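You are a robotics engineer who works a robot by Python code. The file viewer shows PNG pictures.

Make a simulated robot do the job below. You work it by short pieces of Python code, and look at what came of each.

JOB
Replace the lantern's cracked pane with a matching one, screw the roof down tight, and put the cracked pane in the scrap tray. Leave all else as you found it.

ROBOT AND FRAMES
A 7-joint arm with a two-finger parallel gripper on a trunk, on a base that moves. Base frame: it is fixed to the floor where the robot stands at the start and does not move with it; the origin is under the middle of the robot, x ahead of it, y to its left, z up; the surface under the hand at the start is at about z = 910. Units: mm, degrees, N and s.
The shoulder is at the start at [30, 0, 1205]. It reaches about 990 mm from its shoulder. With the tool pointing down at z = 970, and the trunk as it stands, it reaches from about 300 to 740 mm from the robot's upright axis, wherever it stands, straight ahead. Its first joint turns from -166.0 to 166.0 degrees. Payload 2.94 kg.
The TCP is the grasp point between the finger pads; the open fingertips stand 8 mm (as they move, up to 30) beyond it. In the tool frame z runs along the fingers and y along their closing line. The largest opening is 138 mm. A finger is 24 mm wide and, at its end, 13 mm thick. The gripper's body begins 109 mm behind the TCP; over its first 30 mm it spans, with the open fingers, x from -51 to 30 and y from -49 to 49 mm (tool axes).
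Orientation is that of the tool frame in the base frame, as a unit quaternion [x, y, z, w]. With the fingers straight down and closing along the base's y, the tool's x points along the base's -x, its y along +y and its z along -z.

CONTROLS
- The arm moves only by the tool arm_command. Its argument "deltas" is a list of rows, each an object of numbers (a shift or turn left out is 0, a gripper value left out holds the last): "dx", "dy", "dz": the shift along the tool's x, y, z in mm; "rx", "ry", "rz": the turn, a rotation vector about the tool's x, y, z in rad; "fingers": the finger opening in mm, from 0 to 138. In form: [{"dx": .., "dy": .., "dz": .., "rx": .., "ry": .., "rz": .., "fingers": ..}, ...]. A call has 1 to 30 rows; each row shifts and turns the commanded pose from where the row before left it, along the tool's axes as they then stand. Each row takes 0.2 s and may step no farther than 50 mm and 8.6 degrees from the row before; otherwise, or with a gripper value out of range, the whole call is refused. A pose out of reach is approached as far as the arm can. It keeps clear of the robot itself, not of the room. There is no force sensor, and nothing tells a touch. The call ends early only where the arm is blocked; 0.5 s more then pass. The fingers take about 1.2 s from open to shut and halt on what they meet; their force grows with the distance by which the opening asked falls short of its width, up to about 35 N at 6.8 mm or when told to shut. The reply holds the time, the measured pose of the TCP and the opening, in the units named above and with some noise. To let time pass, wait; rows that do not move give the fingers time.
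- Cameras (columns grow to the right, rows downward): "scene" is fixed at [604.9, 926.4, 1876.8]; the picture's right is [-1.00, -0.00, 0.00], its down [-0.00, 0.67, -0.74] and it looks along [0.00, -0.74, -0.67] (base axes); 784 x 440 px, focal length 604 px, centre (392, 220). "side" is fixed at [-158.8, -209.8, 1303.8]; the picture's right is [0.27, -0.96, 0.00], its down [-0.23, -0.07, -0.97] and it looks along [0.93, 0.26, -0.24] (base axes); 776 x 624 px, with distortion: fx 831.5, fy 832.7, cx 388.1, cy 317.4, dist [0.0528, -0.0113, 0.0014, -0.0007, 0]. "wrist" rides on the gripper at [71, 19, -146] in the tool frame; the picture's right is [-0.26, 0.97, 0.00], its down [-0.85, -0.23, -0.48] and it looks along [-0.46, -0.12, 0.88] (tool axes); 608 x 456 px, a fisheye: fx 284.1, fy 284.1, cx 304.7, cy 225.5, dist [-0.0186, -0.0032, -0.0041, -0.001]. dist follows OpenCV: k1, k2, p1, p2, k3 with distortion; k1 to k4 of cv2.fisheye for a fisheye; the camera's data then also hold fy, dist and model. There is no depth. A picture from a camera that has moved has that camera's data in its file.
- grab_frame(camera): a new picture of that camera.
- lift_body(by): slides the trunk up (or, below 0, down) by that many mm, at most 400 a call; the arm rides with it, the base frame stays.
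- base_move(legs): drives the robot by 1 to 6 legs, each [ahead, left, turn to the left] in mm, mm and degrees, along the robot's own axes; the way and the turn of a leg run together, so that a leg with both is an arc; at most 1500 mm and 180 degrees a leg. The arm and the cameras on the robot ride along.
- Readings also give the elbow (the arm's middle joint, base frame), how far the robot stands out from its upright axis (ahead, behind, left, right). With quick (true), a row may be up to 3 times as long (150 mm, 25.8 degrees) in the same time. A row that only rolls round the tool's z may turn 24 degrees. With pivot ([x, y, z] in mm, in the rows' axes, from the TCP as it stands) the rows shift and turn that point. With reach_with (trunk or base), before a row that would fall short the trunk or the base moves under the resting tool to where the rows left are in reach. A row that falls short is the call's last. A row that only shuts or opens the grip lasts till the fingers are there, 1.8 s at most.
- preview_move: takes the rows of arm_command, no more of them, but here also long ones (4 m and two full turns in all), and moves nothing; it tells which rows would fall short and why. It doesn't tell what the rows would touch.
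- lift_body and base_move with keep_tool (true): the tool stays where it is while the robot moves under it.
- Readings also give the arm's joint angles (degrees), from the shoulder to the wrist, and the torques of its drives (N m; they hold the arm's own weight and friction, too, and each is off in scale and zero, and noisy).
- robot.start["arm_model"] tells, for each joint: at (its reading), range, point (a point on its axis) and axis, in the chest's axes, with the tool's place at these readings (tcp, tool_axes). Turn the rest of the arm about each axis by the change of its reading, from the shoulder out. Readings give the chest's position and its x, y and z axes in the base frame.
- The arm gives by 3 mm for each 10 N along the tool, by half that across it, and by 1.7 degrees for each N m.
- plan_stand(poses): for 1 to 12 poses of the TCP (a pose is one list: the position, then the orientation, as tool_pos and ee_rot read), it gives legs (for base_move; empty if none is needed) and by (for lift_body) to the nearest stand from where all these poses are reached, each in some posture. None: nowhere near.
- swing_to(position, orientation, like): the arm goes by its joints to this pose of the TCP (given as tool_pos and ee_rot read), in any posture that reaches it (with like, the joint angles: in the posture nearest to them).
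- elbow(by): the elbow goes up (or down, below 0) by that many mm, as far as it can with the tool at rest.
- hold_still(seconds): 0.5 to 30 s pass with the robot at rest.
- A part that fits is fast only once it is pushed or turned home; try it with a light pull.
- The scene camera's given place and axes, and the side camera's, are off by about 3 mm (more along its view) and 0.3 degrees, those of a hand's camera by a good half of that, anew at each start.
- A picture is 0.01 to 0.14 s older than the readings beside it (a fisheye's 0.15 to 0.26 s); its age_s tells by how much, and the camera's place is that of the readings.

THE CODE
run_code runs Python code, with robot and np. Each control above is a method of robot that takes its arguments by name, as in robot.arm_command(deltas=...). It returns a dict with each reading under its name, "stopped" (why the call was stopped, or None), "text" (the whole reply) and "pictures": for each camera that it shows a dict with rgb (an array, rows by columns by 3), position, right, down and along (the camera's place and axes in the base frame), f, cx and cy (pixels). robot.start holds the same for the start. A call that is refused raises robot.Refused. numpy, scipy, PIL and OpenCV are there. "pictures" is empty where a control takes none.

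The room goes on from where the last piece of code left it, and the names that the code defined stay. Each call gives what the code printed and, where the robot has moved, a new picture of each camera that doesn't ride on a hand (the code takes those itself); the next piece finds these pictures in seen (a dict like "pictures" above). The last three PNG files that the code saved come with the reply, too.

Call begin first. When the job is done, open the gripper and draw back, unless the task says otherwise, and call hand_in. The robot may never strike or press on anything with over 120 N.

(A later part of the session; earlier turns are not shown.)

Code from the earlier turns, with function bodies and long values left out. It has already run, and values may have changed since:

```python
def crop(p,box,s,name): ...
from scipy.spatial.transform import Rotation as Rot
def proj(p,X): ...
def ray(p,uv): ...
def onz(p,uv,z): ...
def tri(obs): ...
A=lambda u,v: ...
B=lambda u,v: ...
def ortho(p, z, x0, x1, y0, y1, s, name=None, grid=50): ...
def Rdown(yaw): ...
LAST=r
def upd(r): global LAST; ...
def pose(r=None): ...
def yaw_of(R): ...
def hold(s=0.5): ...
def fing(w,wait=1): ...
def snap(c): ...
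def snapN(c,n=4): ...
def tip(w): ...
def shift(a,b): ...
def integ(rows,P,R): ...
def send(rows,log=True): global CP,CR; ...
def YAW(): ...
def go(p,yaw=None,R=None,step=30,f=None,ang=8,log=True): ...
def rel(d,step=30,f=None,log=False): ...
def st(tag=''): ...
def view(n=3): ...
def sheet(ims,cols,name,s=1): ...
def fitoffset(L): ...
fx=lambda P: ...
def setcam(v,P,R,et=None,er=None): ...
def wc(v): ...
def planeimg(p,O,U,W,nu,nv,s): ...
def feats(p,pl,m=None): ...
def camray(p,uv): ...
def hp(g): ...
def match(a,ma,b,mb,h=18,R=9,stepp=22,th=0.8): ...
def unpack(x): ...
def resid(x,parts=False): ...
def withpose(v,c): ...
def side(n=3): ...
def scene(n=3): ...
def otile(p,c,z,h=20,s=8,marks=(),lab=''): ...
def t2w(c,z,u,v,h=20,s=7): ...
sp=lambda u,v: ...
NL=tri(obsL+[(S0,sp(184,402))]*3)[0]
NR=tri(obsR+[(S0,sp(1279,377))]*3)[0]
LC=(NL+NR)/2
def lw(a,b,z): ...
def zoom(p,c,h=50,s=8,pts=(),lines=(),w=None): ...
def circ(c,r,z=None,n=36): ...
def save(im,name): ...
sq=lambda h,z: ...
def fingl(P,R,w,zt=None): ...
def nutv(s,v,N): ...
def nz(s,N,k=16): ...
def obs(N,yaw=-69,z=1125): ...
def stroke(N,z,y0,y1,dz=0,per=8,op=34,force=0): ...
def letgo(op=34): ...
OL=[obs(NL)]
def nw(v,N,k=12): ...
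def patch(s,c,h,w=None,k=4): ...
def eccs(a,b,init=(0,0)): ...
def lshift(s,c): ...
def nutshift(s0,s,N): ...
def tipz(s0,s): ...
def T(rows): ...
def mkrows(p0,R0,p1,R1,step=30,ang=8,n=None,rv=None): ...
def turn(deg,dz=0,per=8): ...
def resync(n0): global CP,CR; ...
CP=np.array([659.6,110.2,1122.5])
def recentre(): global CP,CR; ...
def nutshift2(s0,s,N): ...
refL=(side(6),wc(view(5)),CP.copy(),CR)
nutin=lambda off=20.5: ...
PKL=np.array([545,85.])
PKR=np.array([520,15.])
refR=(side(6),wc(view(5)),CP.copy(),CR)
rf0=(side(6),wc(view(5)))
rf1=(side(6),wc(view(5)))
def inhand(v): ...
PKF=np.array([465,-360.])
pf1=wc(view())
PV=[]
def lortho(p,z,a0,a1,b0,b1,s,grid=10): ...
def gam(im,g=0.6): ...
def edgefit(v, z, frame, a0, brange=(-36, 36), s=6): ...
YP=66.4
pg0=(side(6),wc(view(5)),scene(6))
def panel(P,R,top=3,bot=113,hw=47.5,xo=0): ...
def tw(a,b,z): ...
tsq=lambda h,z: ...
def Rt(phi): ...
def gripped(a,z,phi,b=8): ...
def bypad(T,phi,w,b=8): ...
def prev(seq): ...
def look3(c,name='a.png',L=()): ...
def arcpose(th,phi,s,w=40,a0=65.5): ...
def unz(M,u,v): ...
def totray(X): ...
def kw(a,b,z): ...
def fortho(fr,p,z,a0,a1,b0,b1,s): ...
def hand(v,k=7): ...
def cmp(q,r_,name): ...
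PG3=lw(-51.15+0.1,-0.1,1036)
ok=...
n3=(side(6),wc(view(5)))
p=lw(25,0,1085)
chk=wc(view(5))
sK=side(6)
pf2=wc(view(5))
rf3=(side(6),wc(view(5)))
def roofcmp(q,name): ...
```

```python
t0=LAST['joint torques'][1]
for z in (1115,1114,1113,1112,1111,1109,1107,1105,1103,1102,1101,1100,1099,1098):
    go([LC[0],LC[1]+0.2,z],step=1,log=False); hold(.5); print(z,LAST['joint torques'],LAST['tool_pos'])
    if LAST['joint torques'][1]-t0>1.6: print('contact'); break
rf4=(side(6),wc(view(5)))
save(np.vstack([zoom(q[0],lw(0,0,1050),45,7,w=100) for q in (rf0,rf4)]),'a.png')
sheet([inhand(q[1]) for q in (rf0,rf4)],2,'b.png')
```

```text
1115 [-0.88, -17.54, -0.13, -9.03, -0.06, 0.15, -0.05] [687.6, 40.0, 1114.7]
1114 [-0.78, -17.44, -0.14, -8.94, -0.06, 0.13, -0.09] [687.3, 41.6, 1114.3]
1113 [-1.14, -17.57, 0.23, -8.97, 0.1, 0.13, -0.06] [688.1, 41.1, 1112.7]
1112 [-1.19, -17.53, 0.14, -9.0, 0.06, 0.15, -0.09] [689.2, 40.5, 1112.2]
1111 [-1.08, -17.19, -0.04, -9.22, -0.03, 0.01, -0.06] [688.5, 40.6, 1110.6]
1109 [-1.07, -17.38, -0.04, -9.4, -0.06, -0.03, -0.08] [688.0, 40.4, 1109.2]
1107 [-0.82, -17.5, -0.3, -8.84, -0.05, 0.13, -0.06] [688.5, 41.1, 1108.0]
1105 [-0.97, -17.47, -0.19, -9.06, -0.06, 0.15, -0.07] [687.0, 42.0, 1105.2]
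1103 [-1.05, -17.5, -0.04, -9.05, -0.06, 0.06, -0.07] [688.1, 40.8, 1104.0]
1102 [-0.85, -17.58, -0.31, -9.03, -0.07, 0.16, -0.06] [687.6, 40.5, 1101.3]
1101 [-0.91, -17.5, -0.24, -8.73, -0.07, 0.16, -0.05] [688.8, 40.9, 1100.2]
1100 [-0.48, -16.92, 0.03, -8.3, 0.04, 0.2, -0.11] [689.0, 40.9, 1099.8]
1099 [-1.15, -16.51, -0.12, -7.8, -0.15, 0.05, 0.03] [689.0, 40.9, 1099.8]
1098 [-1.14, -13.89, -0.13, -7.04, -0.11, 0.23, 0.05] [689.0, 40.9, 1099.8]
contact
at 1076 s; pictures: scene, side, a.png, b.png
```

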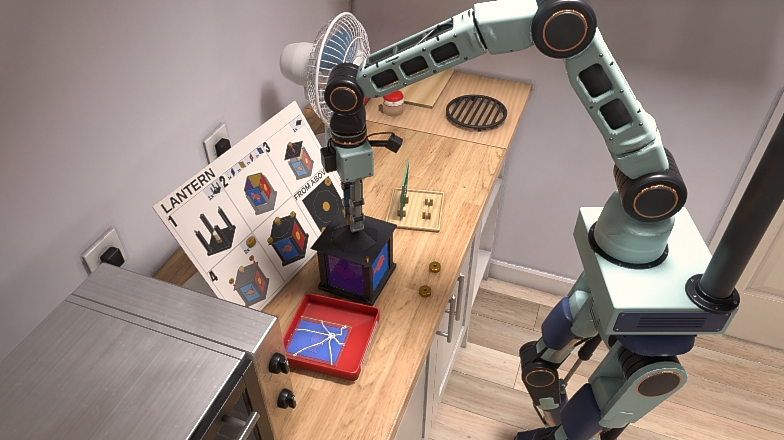

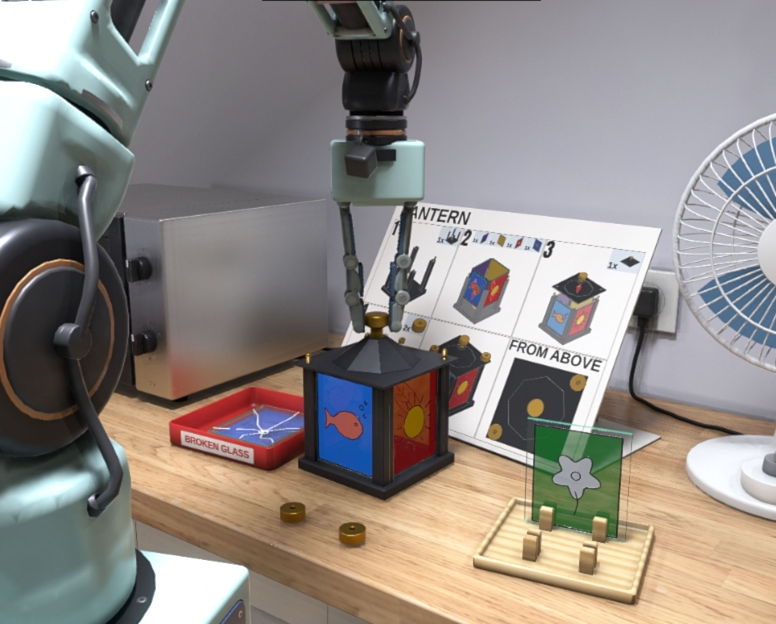

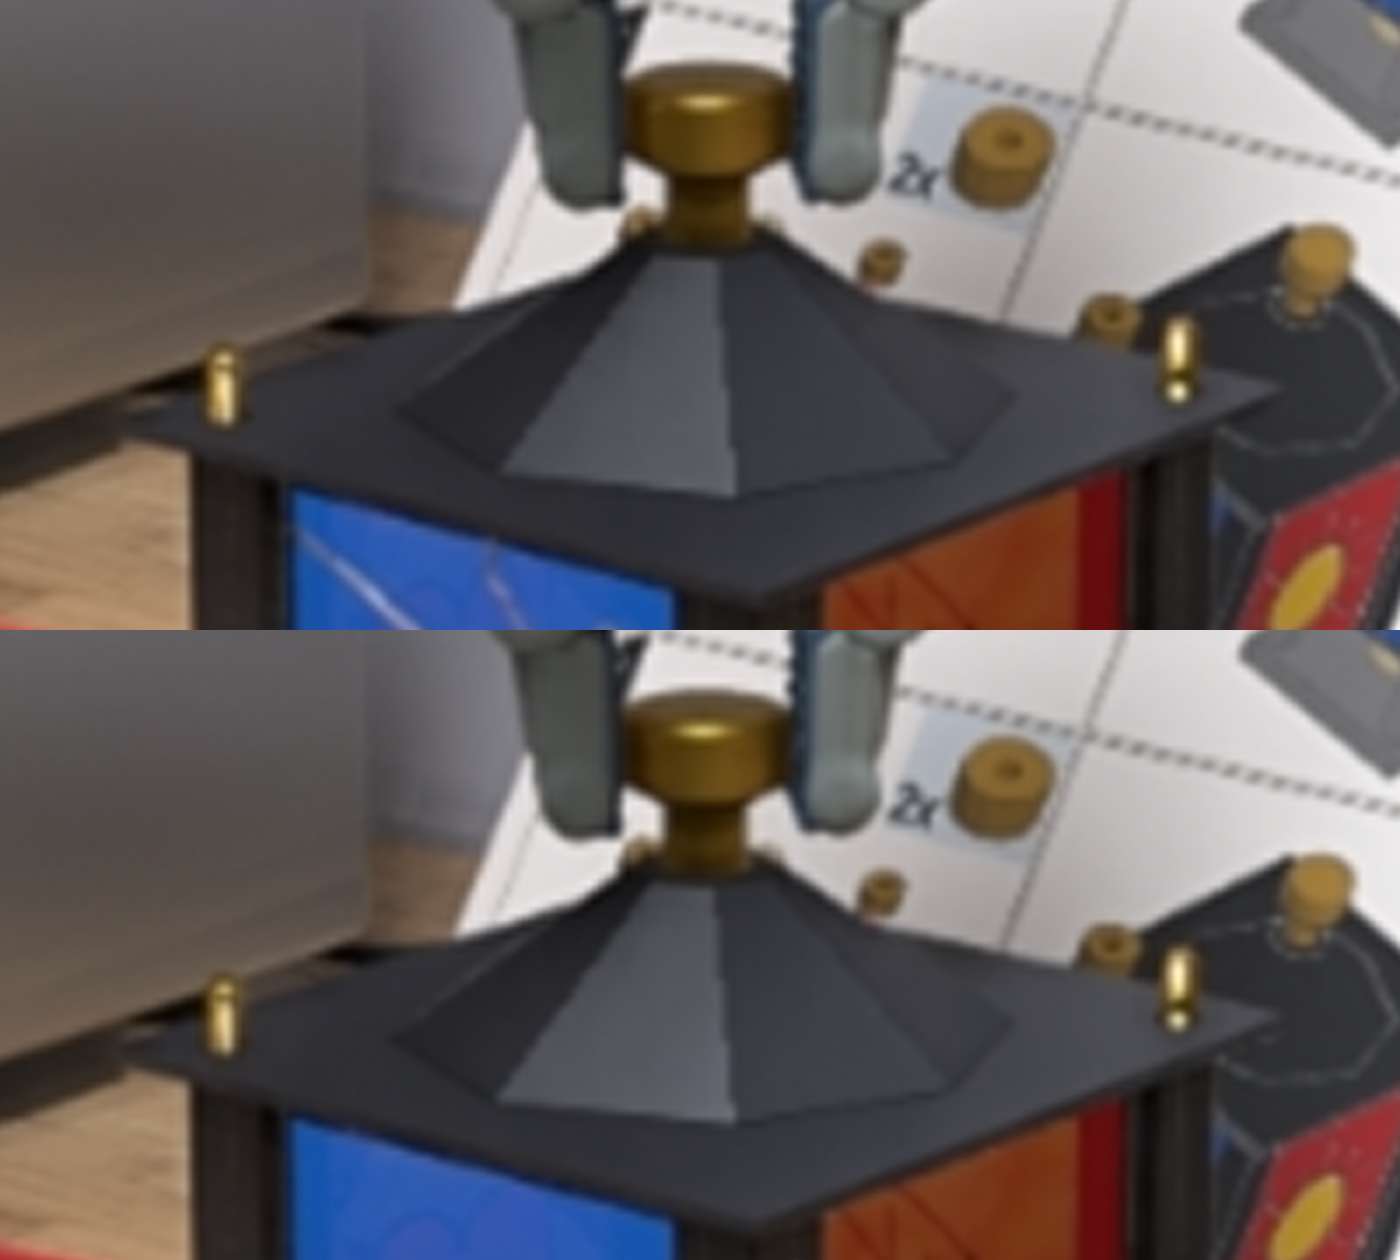

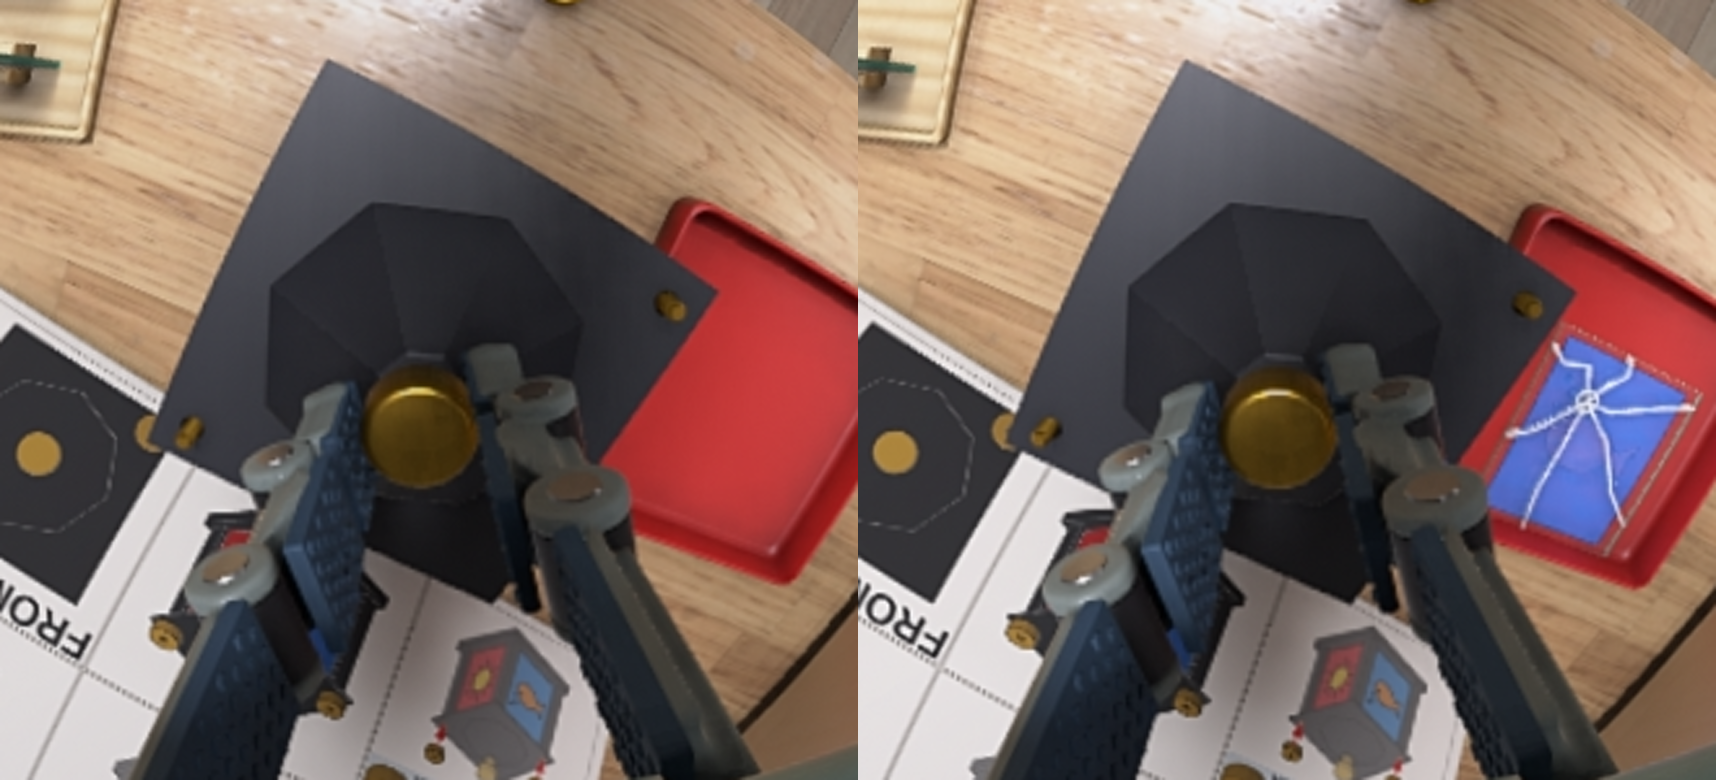

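```python
go([CP[0],CP[1],1100],log=False); fing(42,2); rel([0,0,40],step=6); recentre(); fing(36)
def picknut(PK):
    go([*PK,1140],0); go([*PK,965],0,step=15); hold(.5); a=wc(view(5))
    go([*PK,943.5],0,step=4); hold(.5); b=wc(view(5)); return a,b
a,b=picknut(PKL+[-0.4,0])
fing(27.5,1); fing(0,2); st('nut'); rel([0,0,15],step=3); hold(.5); c=wc(view(5))
go([CP[0],CP[1],1135],step=15); go([NL[0],NL[1],1135],21,step=12); go([NL[0],NL[1],1112],21,step=4); hold(.7); st()
q=(side(6),wc(view(5)))
def nutcmp(q,ref,N,name):
    rows=[]
    for a in (ref,q):
        w=setcam(a[1],np.zeros(3),Rot.identity())
        rows.append(np.hstack([zoom(a[0],N+[0,0,18],30,11,w=25),gam(zoom(w,[2,0,20.5],30,11,w=30,lines=[[np.array([12.7*np.cos(t),12.7*np.sin(t),20.5]) for t in np.linspace(0,6.29,40)]]),.7)]))
    save(np.vstack(rows),name)
nutcmp(q,refL,NL,'a.png'); print(refL[2])
```

```text
recentre t 1082.0 cmd [ 600.   60. 1220.] yaw 0.0 err [ 0.5  1.  -0.4] rerr [-0.23  0.11  0.11] g 41.6 q [1.5, 10.6, -1.3, 94.8, 0.1, 74.6, -3.0] tq [-1.01, -11.47, -0.21, -8.55, -0.08, 0.13, -0.06] chz 1204.9
nut t 1092.3 cmd [544.6  85.  943.5] yaw -0.0 err [-0.4 -0.5 -0.4] rerr [-0.23  0.11 -0.23] g 23.9 q [-0.8, 27.5, -0.1, 124.6, -0.3, 28.0, 1.2] tq [-0.89, -12.62, -0.21, -5.15, -0.08, 0.14, -0.06] chz 1204.9
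 t 1102.4 cmd [ 660.7   110.75 1112.  ] yaw 21.0 err [ 0.5  -0.15  0.8 ] rerr [0.2  0.15 0.09] g 23.9 q [-0.6, 24.9, 3.6, 92.9, -1.5, 62.4, -16.6] tq [-0.87, -15.25, 0.05, -8.18, -0.04, 0.17, -0.06] chz 1204.9
[ 660.71  110.68 1112.  ]
at 1103 s; pictures: scene, side, a.png
```

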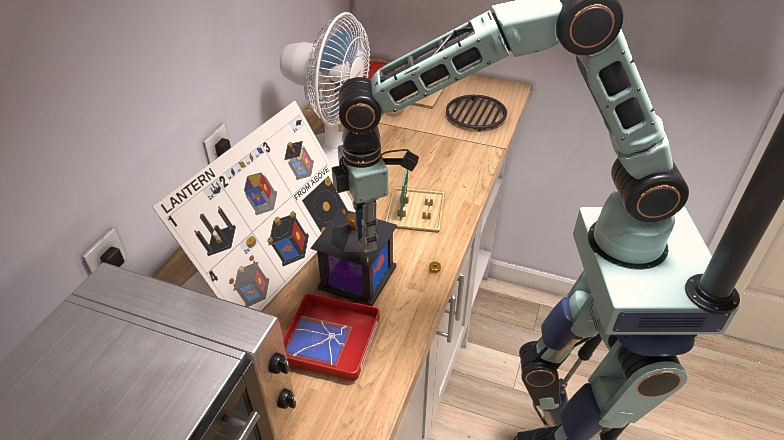

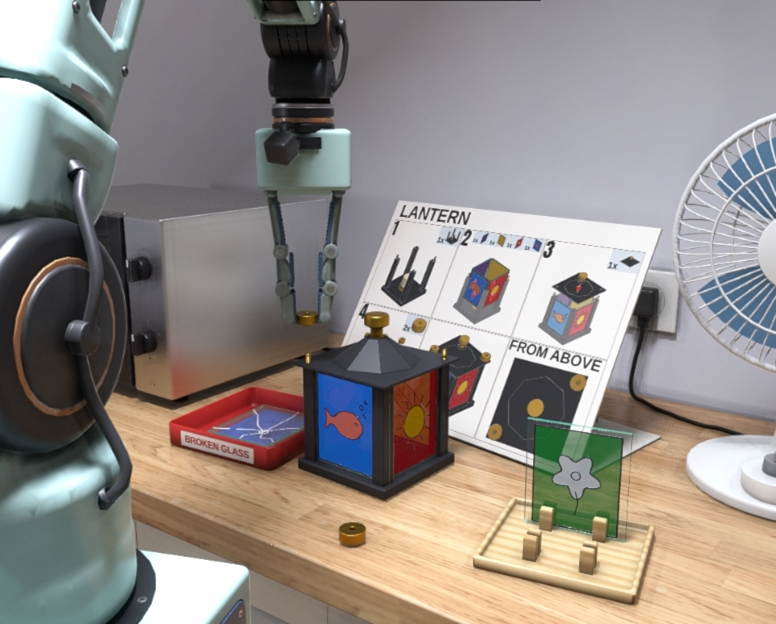

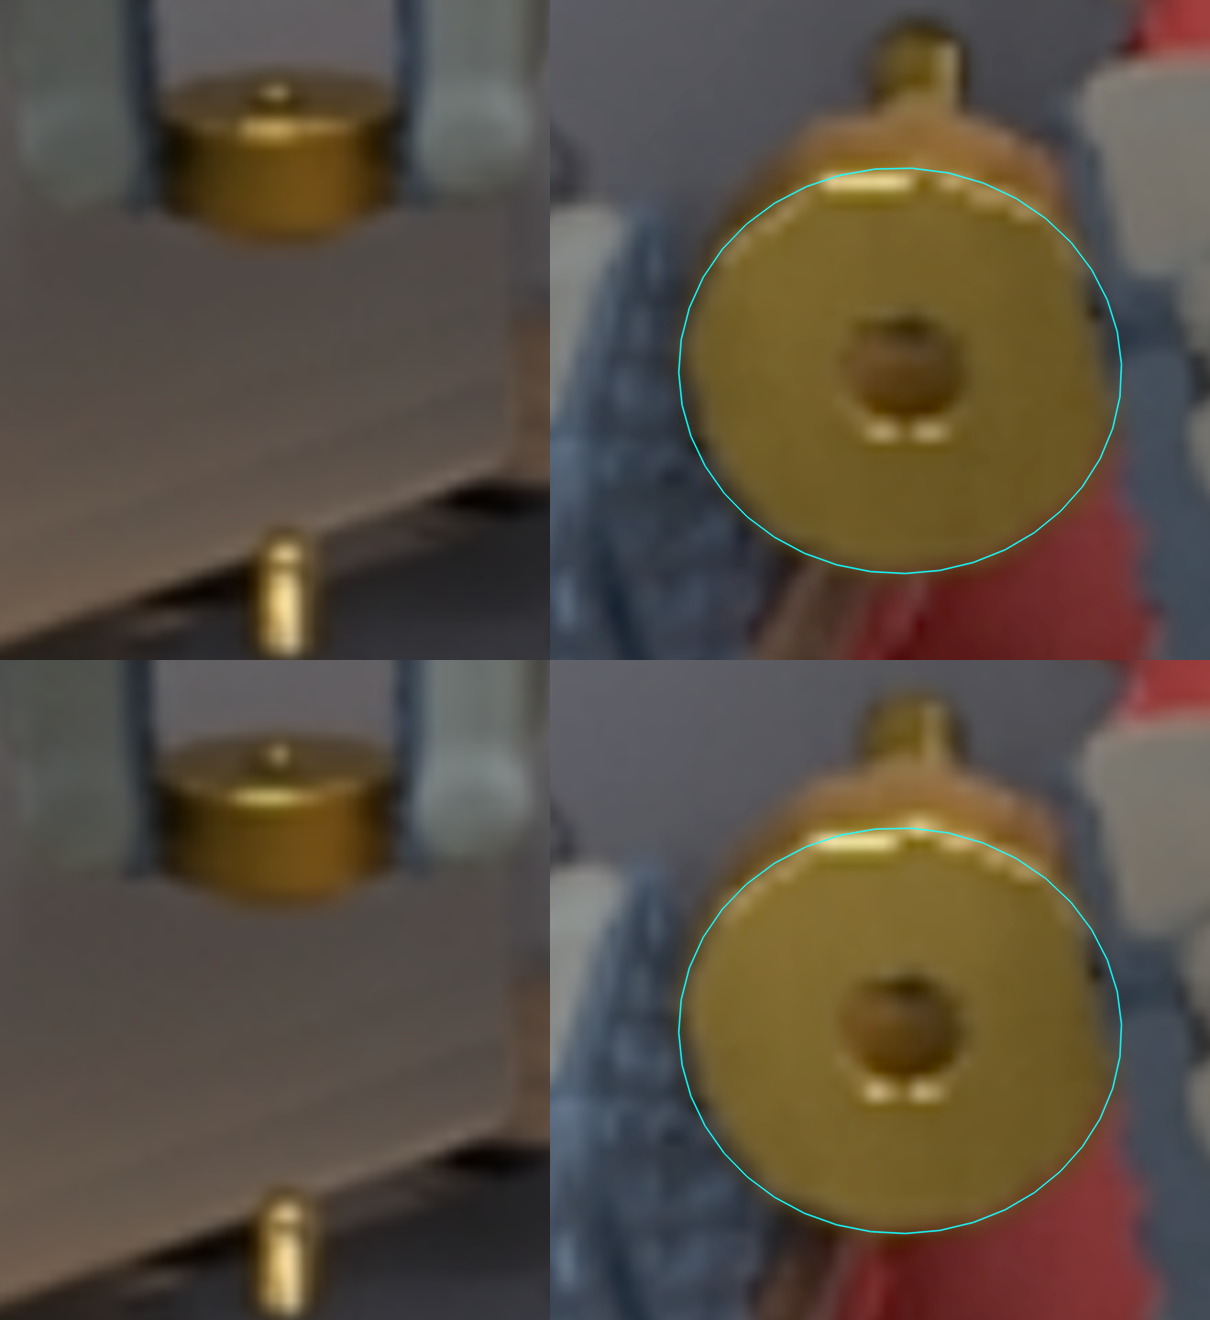

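```python
NL2=NL+[0.5,-0.2,0]
def seatnut(N):
    go([N[0],N[1],1084],21,step=3,log=False); hold(.5); t0=np.mean([hold(.5)['joint torques'][1] for i in range(2)]); st()
    for z in np.arange(1082,1071.9,-1):
        go([N[0],N[1],z],21,step=1,log=False); hold(.5); print(z,LAST['joint torques'],LAST['tool_pos'])
        if LAST['joint torques'][1]-t0>1.2: print('contact'); break
seatnut(NL2)
q=(side(6),wc(view(5)))
sheet([nz(OL[-1][0],NL),nz(q[0],NL),gam(nw(q[1],NL+[0,0,4]),.7)],3,'a.png')
```

```text
t 1106.6 cmd [ 661.22  110.52 1084.  ] yaw 21.0 err [ 0.78 -0.02  0.7 ] rerr [0.2  0.15 0.09] g 23.9 q [-0.6, 26.8, 3.5, 94.9, -1.7, 58.5, -16.6] tq [-0.87, -15.38, 0.03, -8.13, -0.07, 0.17, -0.05] chz 1204.9
1082.0 [-0.77, -15.36, 0.03, -7.85, -0.05, 0.14, -0.05] [661.8, 109.3, 1079.9]
1081.0 [-0.8, -15.63, 0.08, -7.9, -0.03, 0.18, -0.05] [661.6, 110.9, 1079.9]
1080.0 [-0.86, -15.43, 0.06, -7.97, -0.08, 0.15, -0.07] [662.2, 109.8, 1080.4]
1079.0 [-0.95, -15.37, 0.07, -7.95, -0.08, 0.11, -0.04] [660.2, 110.6, 1078.8]
1078.0 [-0.77, -15.62, 0.11, -7.97, -0.04, 0.18, -0.05] [660.8, 110.5, 1077.6]
1077.0 [-0.82, -15.6, 0.15, -7.97, -0.04, 0.17, -0.07] [661.9, 110.8, 1075.0]
1076.0 [-0.79, -15.55, 0.02, -7.96, -0.06, 0.06, -0.04] [661.8, 110.2, 1076.2]
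1075.0 [-0.74, -16.81, -0.12, -9.44, -0.11, -0.23, -0.05] [660.3, 110.8, 1074.5]
1074.0 [-0.97, -15.6, 0.05, -7.91, -0.06, 0.04, -0.06] [660.7, 110.8, 1074.5]
1073.0 [-1.0, -14.12, -0.12, -6.93, -0.06, 0.16, -0.05] [660.6, 110.8, 1074.4]
contact
at 1119 s; pictures: scene, side, a.png
```

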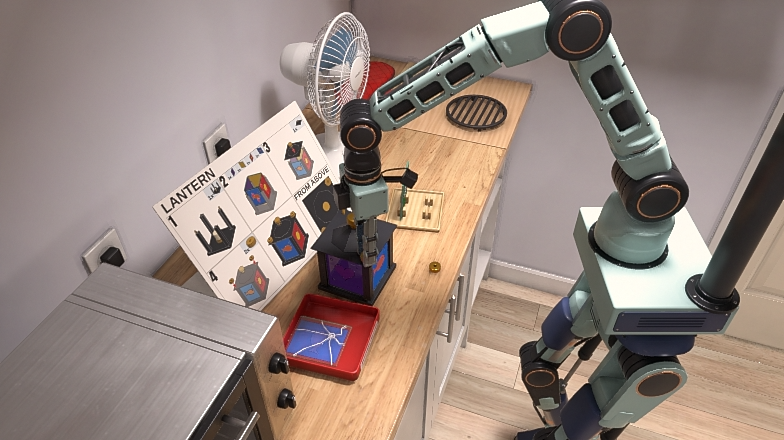

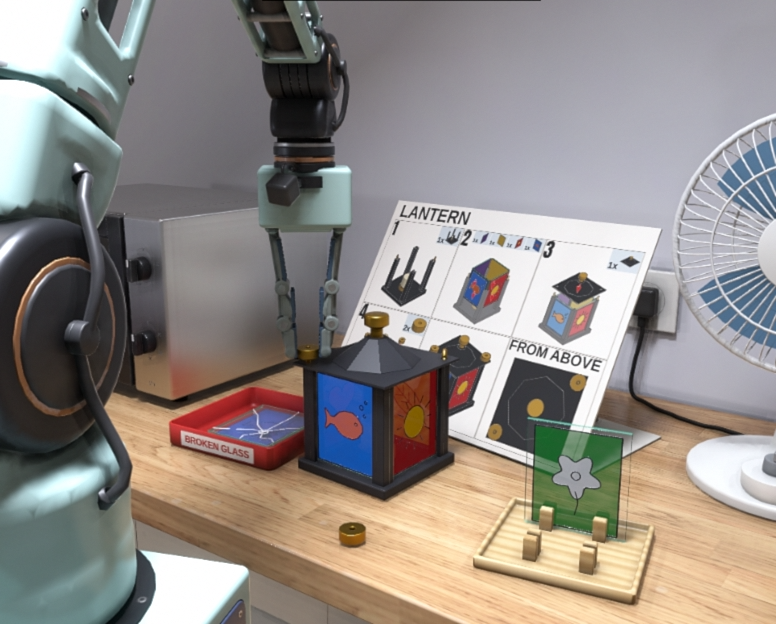

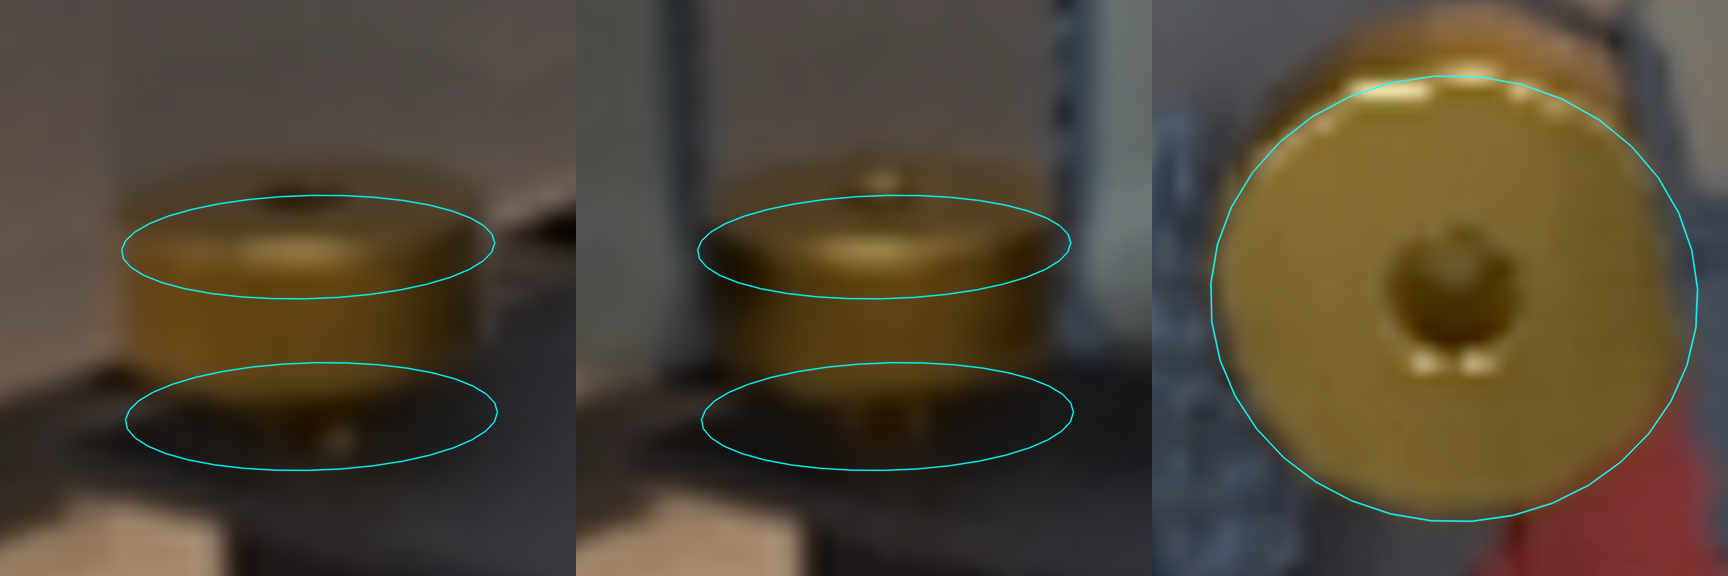

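```python
go([NL[0]+0.2,NL[1]-0.1,1073.3],21,log=False)
turn(-90,-0.3,5); st('start'); letgo(); IL=[obs(NL)]; print(nutshift(OL[-1][0],IL[-1][0],NL+[0,0,4]))
degL=90
for i in range(3):
    z=1074.2-degL/360
    stroke(NL,z,111,-69,-0.6); degL+=180; letgo(); IL.append(obs(NL))
    print('deg',degL,nutshift(IL[-2][0],IL[-1][0],NL+[0,0,4-degL/360]),lshift(IL[-1][0],scene())[:6])
print('vs unscrewing series',[np.round(nutshift(o[0],IL[-1][0],NL+[0,0,2])[0][1],2) for o in OL])
save(np.vstack([np.hstack([nz(o[0],NL) for o in IL[-3:]]),np.hstack([nw(o[1],NL) for o in IL[-3:]])]),'a.png')
```

```text
start t 1123.6 cmd [ 660.86  110.6  1073.  ] yaw -69.0 err [ 0.04 -0.    0.9 ] rerr [ 0.19 -0.13 -0.06] g 23.9 q [-14.9, 27.9, -15.3, 96.2, 8.6, 56.9, 65.7] tq [-2.58, -14.61, -0.35, -7.28, 0.62, 0.23, -0.05] chz 1204.9
(array([0.3 , 0.02]), 0.999)
grip t 1136.6 cmd [ 660.7   110.75 1073.9 ] yaw 111.0 err [-0.2  -0.15 -0.1 ] rerr [0.06 0.09 0.19] g 23.9 q [10.0, 28.3, 17.7, 95.9, -9.8, 57.5, -100.1] tq [-1.02, -15.16, 1.1, -7.88, -0.05, 0.03, -0.05] chz 1204.9
end  t 1141.6 cmd [ 660.7   110.75 1073.3 ] yaw -69.0 err [-0.4  -0.35 -0.  ] rerr [-0.19 -0.28 -0.22] g 23.9 q [-18.0, 28.3, -19.3, 96.3, 10.5, 57.0, 64.2] tq [-2.4, -14.31, -0.62, -7.99, 0.51, 0.26, -0.02] chz 1204.9
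deg 270 (array([-0.06, -0.38]), 0.998) [-0.15  0.06  0.11 -0.37  0.48 -0.04]
grip t 1154.3 cmd [ 660.7   110.75 1073.4 ] yaw 111.0 err [-0.6  -0.05 -1.4 ] rerr [-0.25  0.04  0.19] g 24.0 q [7.4, 28.0, 14.3, 96.0, -8.2, 57.1, -101.4] tq [-0.89, -15.26, 0.96, -8.19, -0.07, -0.12, -0.05] chz 1204.9
end  t 1159.3 cmd [ 660.7   110.75 1072.8 ] yaw -69.0 err [-0.5  -0.45 -1.3 ] rerr [ 0.25 -0.04 -0.06] g 24.0 q [-21.4, 29.2, -24.2, 96.0, 13.9, 57.7, 61.7] tq [-1.24, -15.29, -2.46, -8.71, 0.08, -0.69, 0.0] chz 1205.9
deg 450 (array([-0.15, -0.38]), 0.998) [-0.19  0.06  0.03 -0.32  0.39 -0.06]
grip t 1172.2 cmd [ 660.7   110.75 1072.9 ] yaw 111.0 err [-0.5  -0.25 -0.  ] rerr [-0.09  0.06 -0.22] g 24.0 q [2.8, 27.6, 8.1, 95.9, -4.6, 56.9, -103.9] tq [-1.21, -15.71, 0.57, -8.73, -0.02, -0.44, -0.05] chz 1205.9
end  t 1177.2 cmd [ 660.7   110.75 1072.3 ] yaw -69.0 err [ 0.1  -0.75  0.1 ] rerr [ 0.09 -0.06 -0.38] g 24.0 q [-25.5, 30.1, -29.7, 96.2, 17.2, 58.2, 59.3] tq [-1.33, -14.28, -2.71, -7.56, 0.06, 0.18, -0.01] chz 1205.9
deg 630 (array([ 0.  , -0.48]), 0.997) [-0.2   0.06  0.01 -0.31  0.38 -0.1 ]
vs unscrewing series [np.float64(1.81), np.float64(1.37), np.float64(0.89), np.float64(0.41), np.float64(0.09), np.float64(-0.04), np.float64(-0.48), np.float64(-0.86), np.float64(-1.34), np.float64(-1.21)]
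at 1181 s; pictures: scene, side, a.png
```

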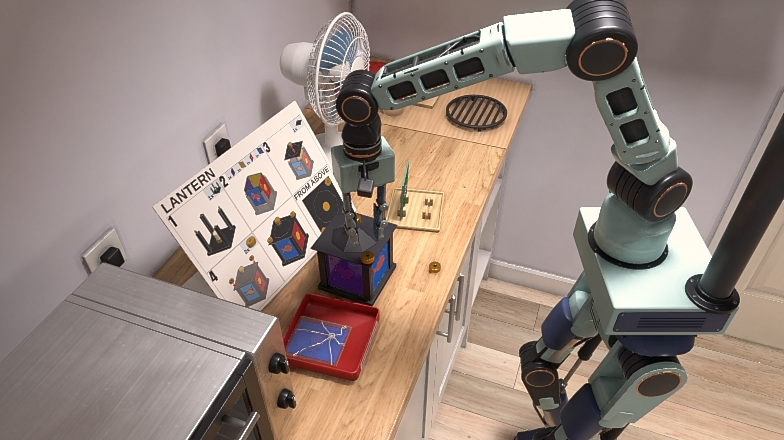

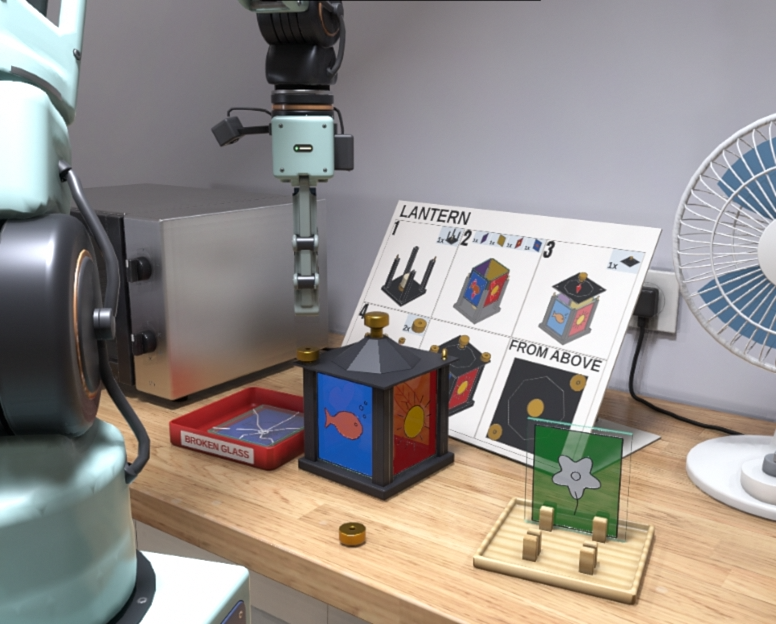

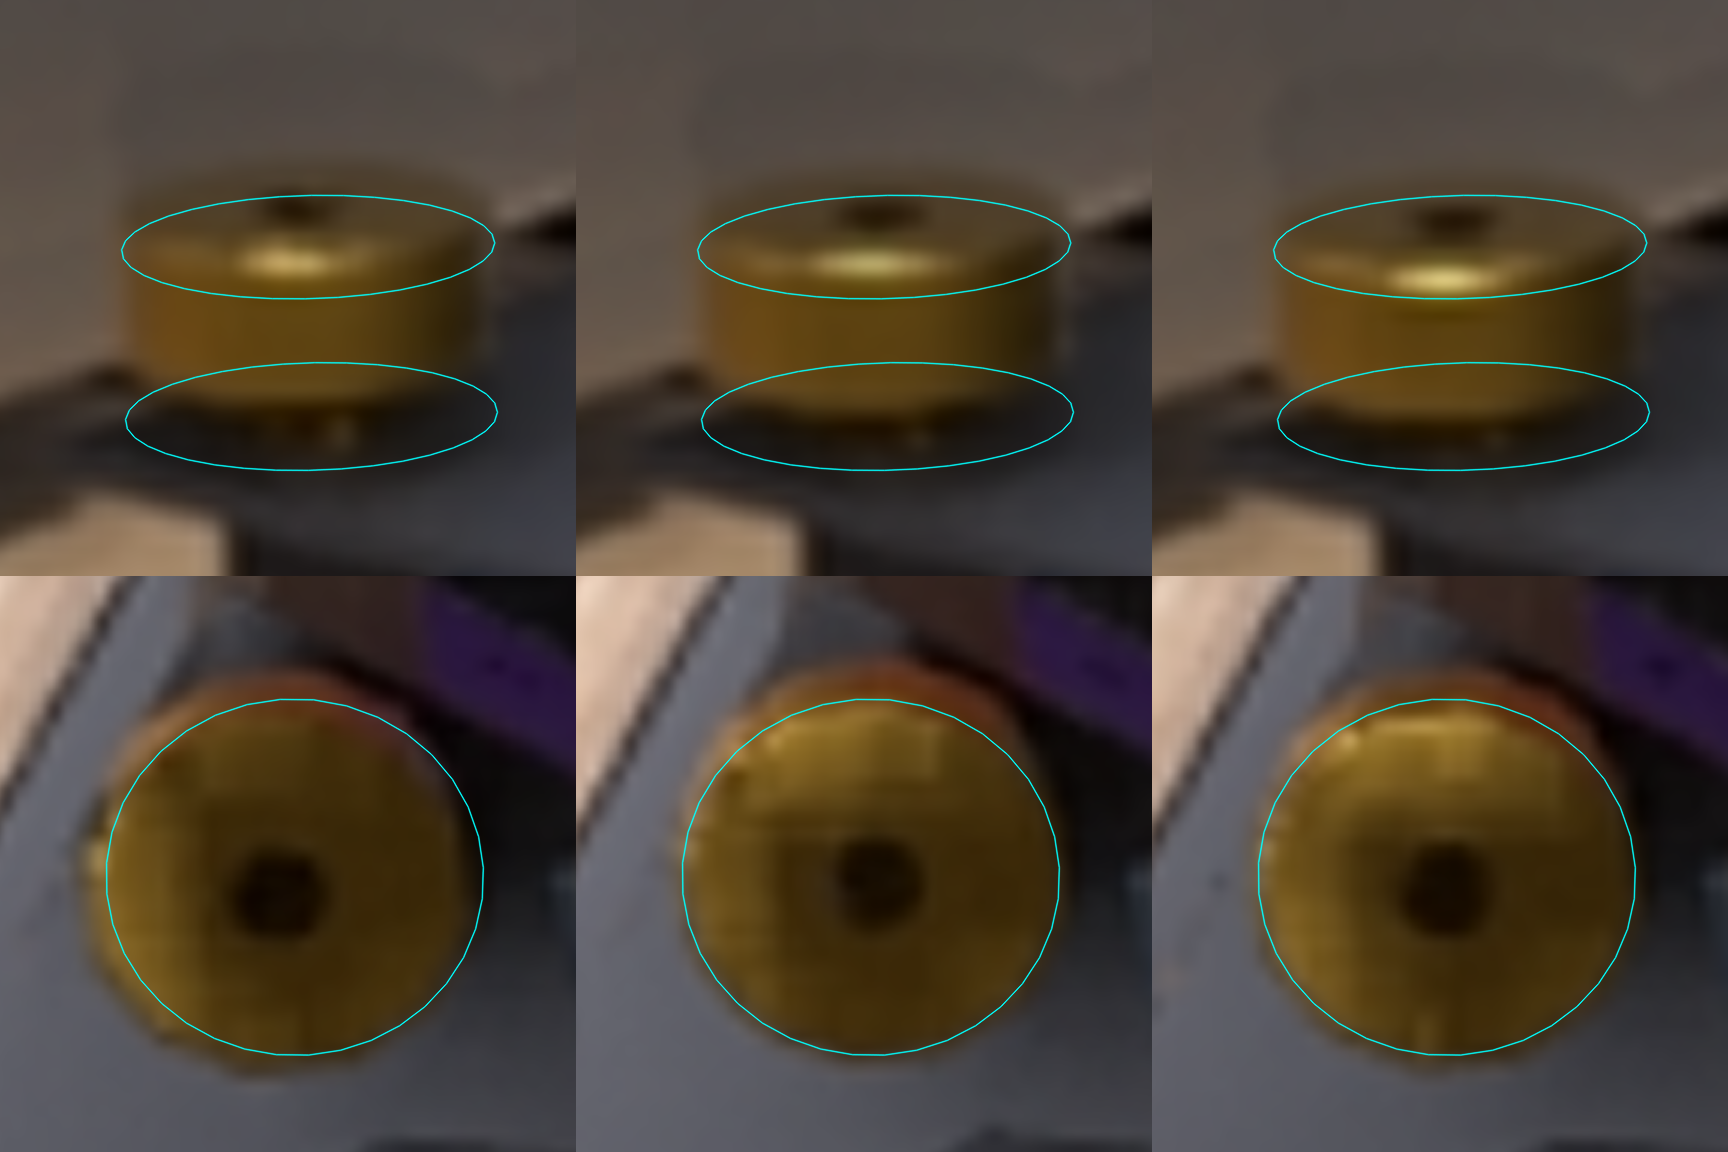

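```python
recentre()
for i in range(3):
    z=1074.3-degL/360
    stroke(NL,z,111,-69,-0.5); degL+=180; letgo(); IL.append(obs(NL))
    print('deg',degL,nutshift(IL[-2][0],IL[-1][0],NL+[0,0,4-degL/360]),lshift(IL[-1][0],scene())[:6])
print('vs unscrewing series',[float(np.round(nutshift(o[0],IL[-1][0],NL+[0,0,1])[0][1],2)) for o in OL[:4]])
recentre(); fing(36)
a,b=picknut(PKR+[-0.4,0])
sheet([nw(b,np.array([*PKR,923])),nw(a,np.array([*PKR,923]))],2,'b.png')
fing(27.5,1); fing(0,2); st('nut'); rel([0,0,15],step=3); hold(.5)
go([CP[0],CP[1],1145],step=15); go([NR[0],NR[1],1145],21,step=12); go([NR[0],NR[1],1112],21,step=4); hold(.7); st()
q=(side(6),wc(view(5))); nutcmp(q,refR,NR,'a.png')
```

```text
recentre t 1186.0 cmd [ 600.   60. 1220.] yaw -0.0 err [-0.7  0.  -0.1] rerr [-0.11  0.   -0.11] g 34.3 q [1.9, 10.6, -0.9, 95.0, 0.1, 74.5, -2.6] tq [-0.95, -11.42, -0.44, -8.52, -0.06, 0.15, -0.05] chz 1204.8
grip t 1195.1 cmd [ 660.66  110.75 1072.6 ] yaw 111.0 err [-1.06  0.45 -0.5 ] rerr [-0.   -0.   -0.22] g 24.1 q [7.4, 28.2, 14.3, 96.0, -7.9, 57.0, -101.3] tq [-1.14, -15.48, 1.03, -8.46, -0.03, -0.26, -0.07] chz 1204.8
end  t 1200.1 cmd [ 660.66  110.75 1072.1 ] yaw -69.0 err [-0.26 -0.35  0.4 ] rerr [-0.13 -0.19 -0.22] g 24.1 q [-20.2, 29.0, -22.4, 96.3, 12.6, 57.1, 62.8] tq [-1.2, -14.71, -2.07, -7.84, 0.05, 0.1, 0.0] chz 1204.8
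deg 810 (array([-0.09, -0.34]), 0.998) [-0.21  0.04 -0.01 -0.29  0.48 -0.03]
grip t 1213.6 cmd [ 660.66  110.75 1072.1 ] yaw 111.0 err [ 0.14  0.75 -0.5 ] rerr [ 0.06  0.09 -0.32] g 24.0 q [3.7, 27.8, 9.1, 96.1, -4.9, 56.7, -103.6] tq [-0.81, -15.34, 0.62, -7.98, -0.05, -0.01, -0.1] chz 1204.8
end  t 1218.6 cmd [ 660.66  110.75 1071.6 ] yaw -69.0 err [1.04 0.05 0.  ] rerr [0.   0.   0.03] g 24.0 q [-24.9, 30.1, -28.8, 96.3, 16.5, 57.7, 59.6] tq [-1.34, -14.68, -2.64, -7.61, -0.05, -0.03, -0.03] chz 1205.1
deg 990 (array([-0.11, -0.66]), 0.994) [-0.23  0.07 -0.04 -0.29  0.43 -0.06]
grip t 1231.8 cmd [ 660.66  110.75 1071.6 ] yaw 111.0 err [-0.76 -0.35  0.1 ] rerr [0.16 0.03 0.03] g 24.1 q [0.2, 27.4, 4.6, 96.1, -2.3, 56.5, -105.8] tq [-0.84, -15.34, 0.16, -7.99, -0.04, 0.17, -0.07] chz 1204.6
end  t 1236.8 cmd [ 660.66  110.75 1071.1 ] yaw -69.0 err [-0.66 -0.25 -0.3 ] rerr [-0.16 -0.03 -0.32] g 24.1 q [-28.2, 31.1, -33.3, 96.2, 19.2, 58.4, 57.8] tq [-2.47, -14.87, -2.09, -7.84, 0.56, 0.09, -0.01] chz 1205.2
deg 1170 (array([-0.08, -0.24]), 0.997) [-0.25  0.07 -0.06 -0.28  0.43 -0.08]
vs unscrewing series [0.44, 0.06, -0.41, -0.85]
recentre t 1245.8 cmd [ 600.   60. 1220.] yaw 0.0 err [-0.4 -0.5 -1.2] rerr [ 0.    0.23 -0.11] g 34.4 q [1.4, 10.6, -1.5, 94.8, 0.3, 74.7, -2.8] tq [-0.83, -11.5, -0.35, -8.5, -0.07, 0.15, -0.08] chz 1204.7
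nut t 1256.4 cmd [519.6  15.  943.5] yaw 0.0 err [0.4 1.1 0.1] rerr [ 0.    0.23 -0.11] g 25.4 q [7.3, 25.7, -3.4, 128.1, 3.3, 26.5, -13.1] tq [-0.8, -12.1, -0.51, -5.01, -0.06, 0.15, -0.04] chz 1204.7
 t 1267.9 cmd [ 715.51  -30.28 1112.  ] yaw 21.0 err [-0.21  0.58 -0.7 ] rerr [ 0.13 -0.09 -0.13] g 25.4 q [10.2, 34.8, -1.7, 76.8, 1.2, 68.4, -32.9] tq [-0.83, -17.77, -0.32, -8.59, -0.05, 0.14, -0.06] chz 1204.7
at 1268 s; pictures: scene, side, b.png, a.png
```

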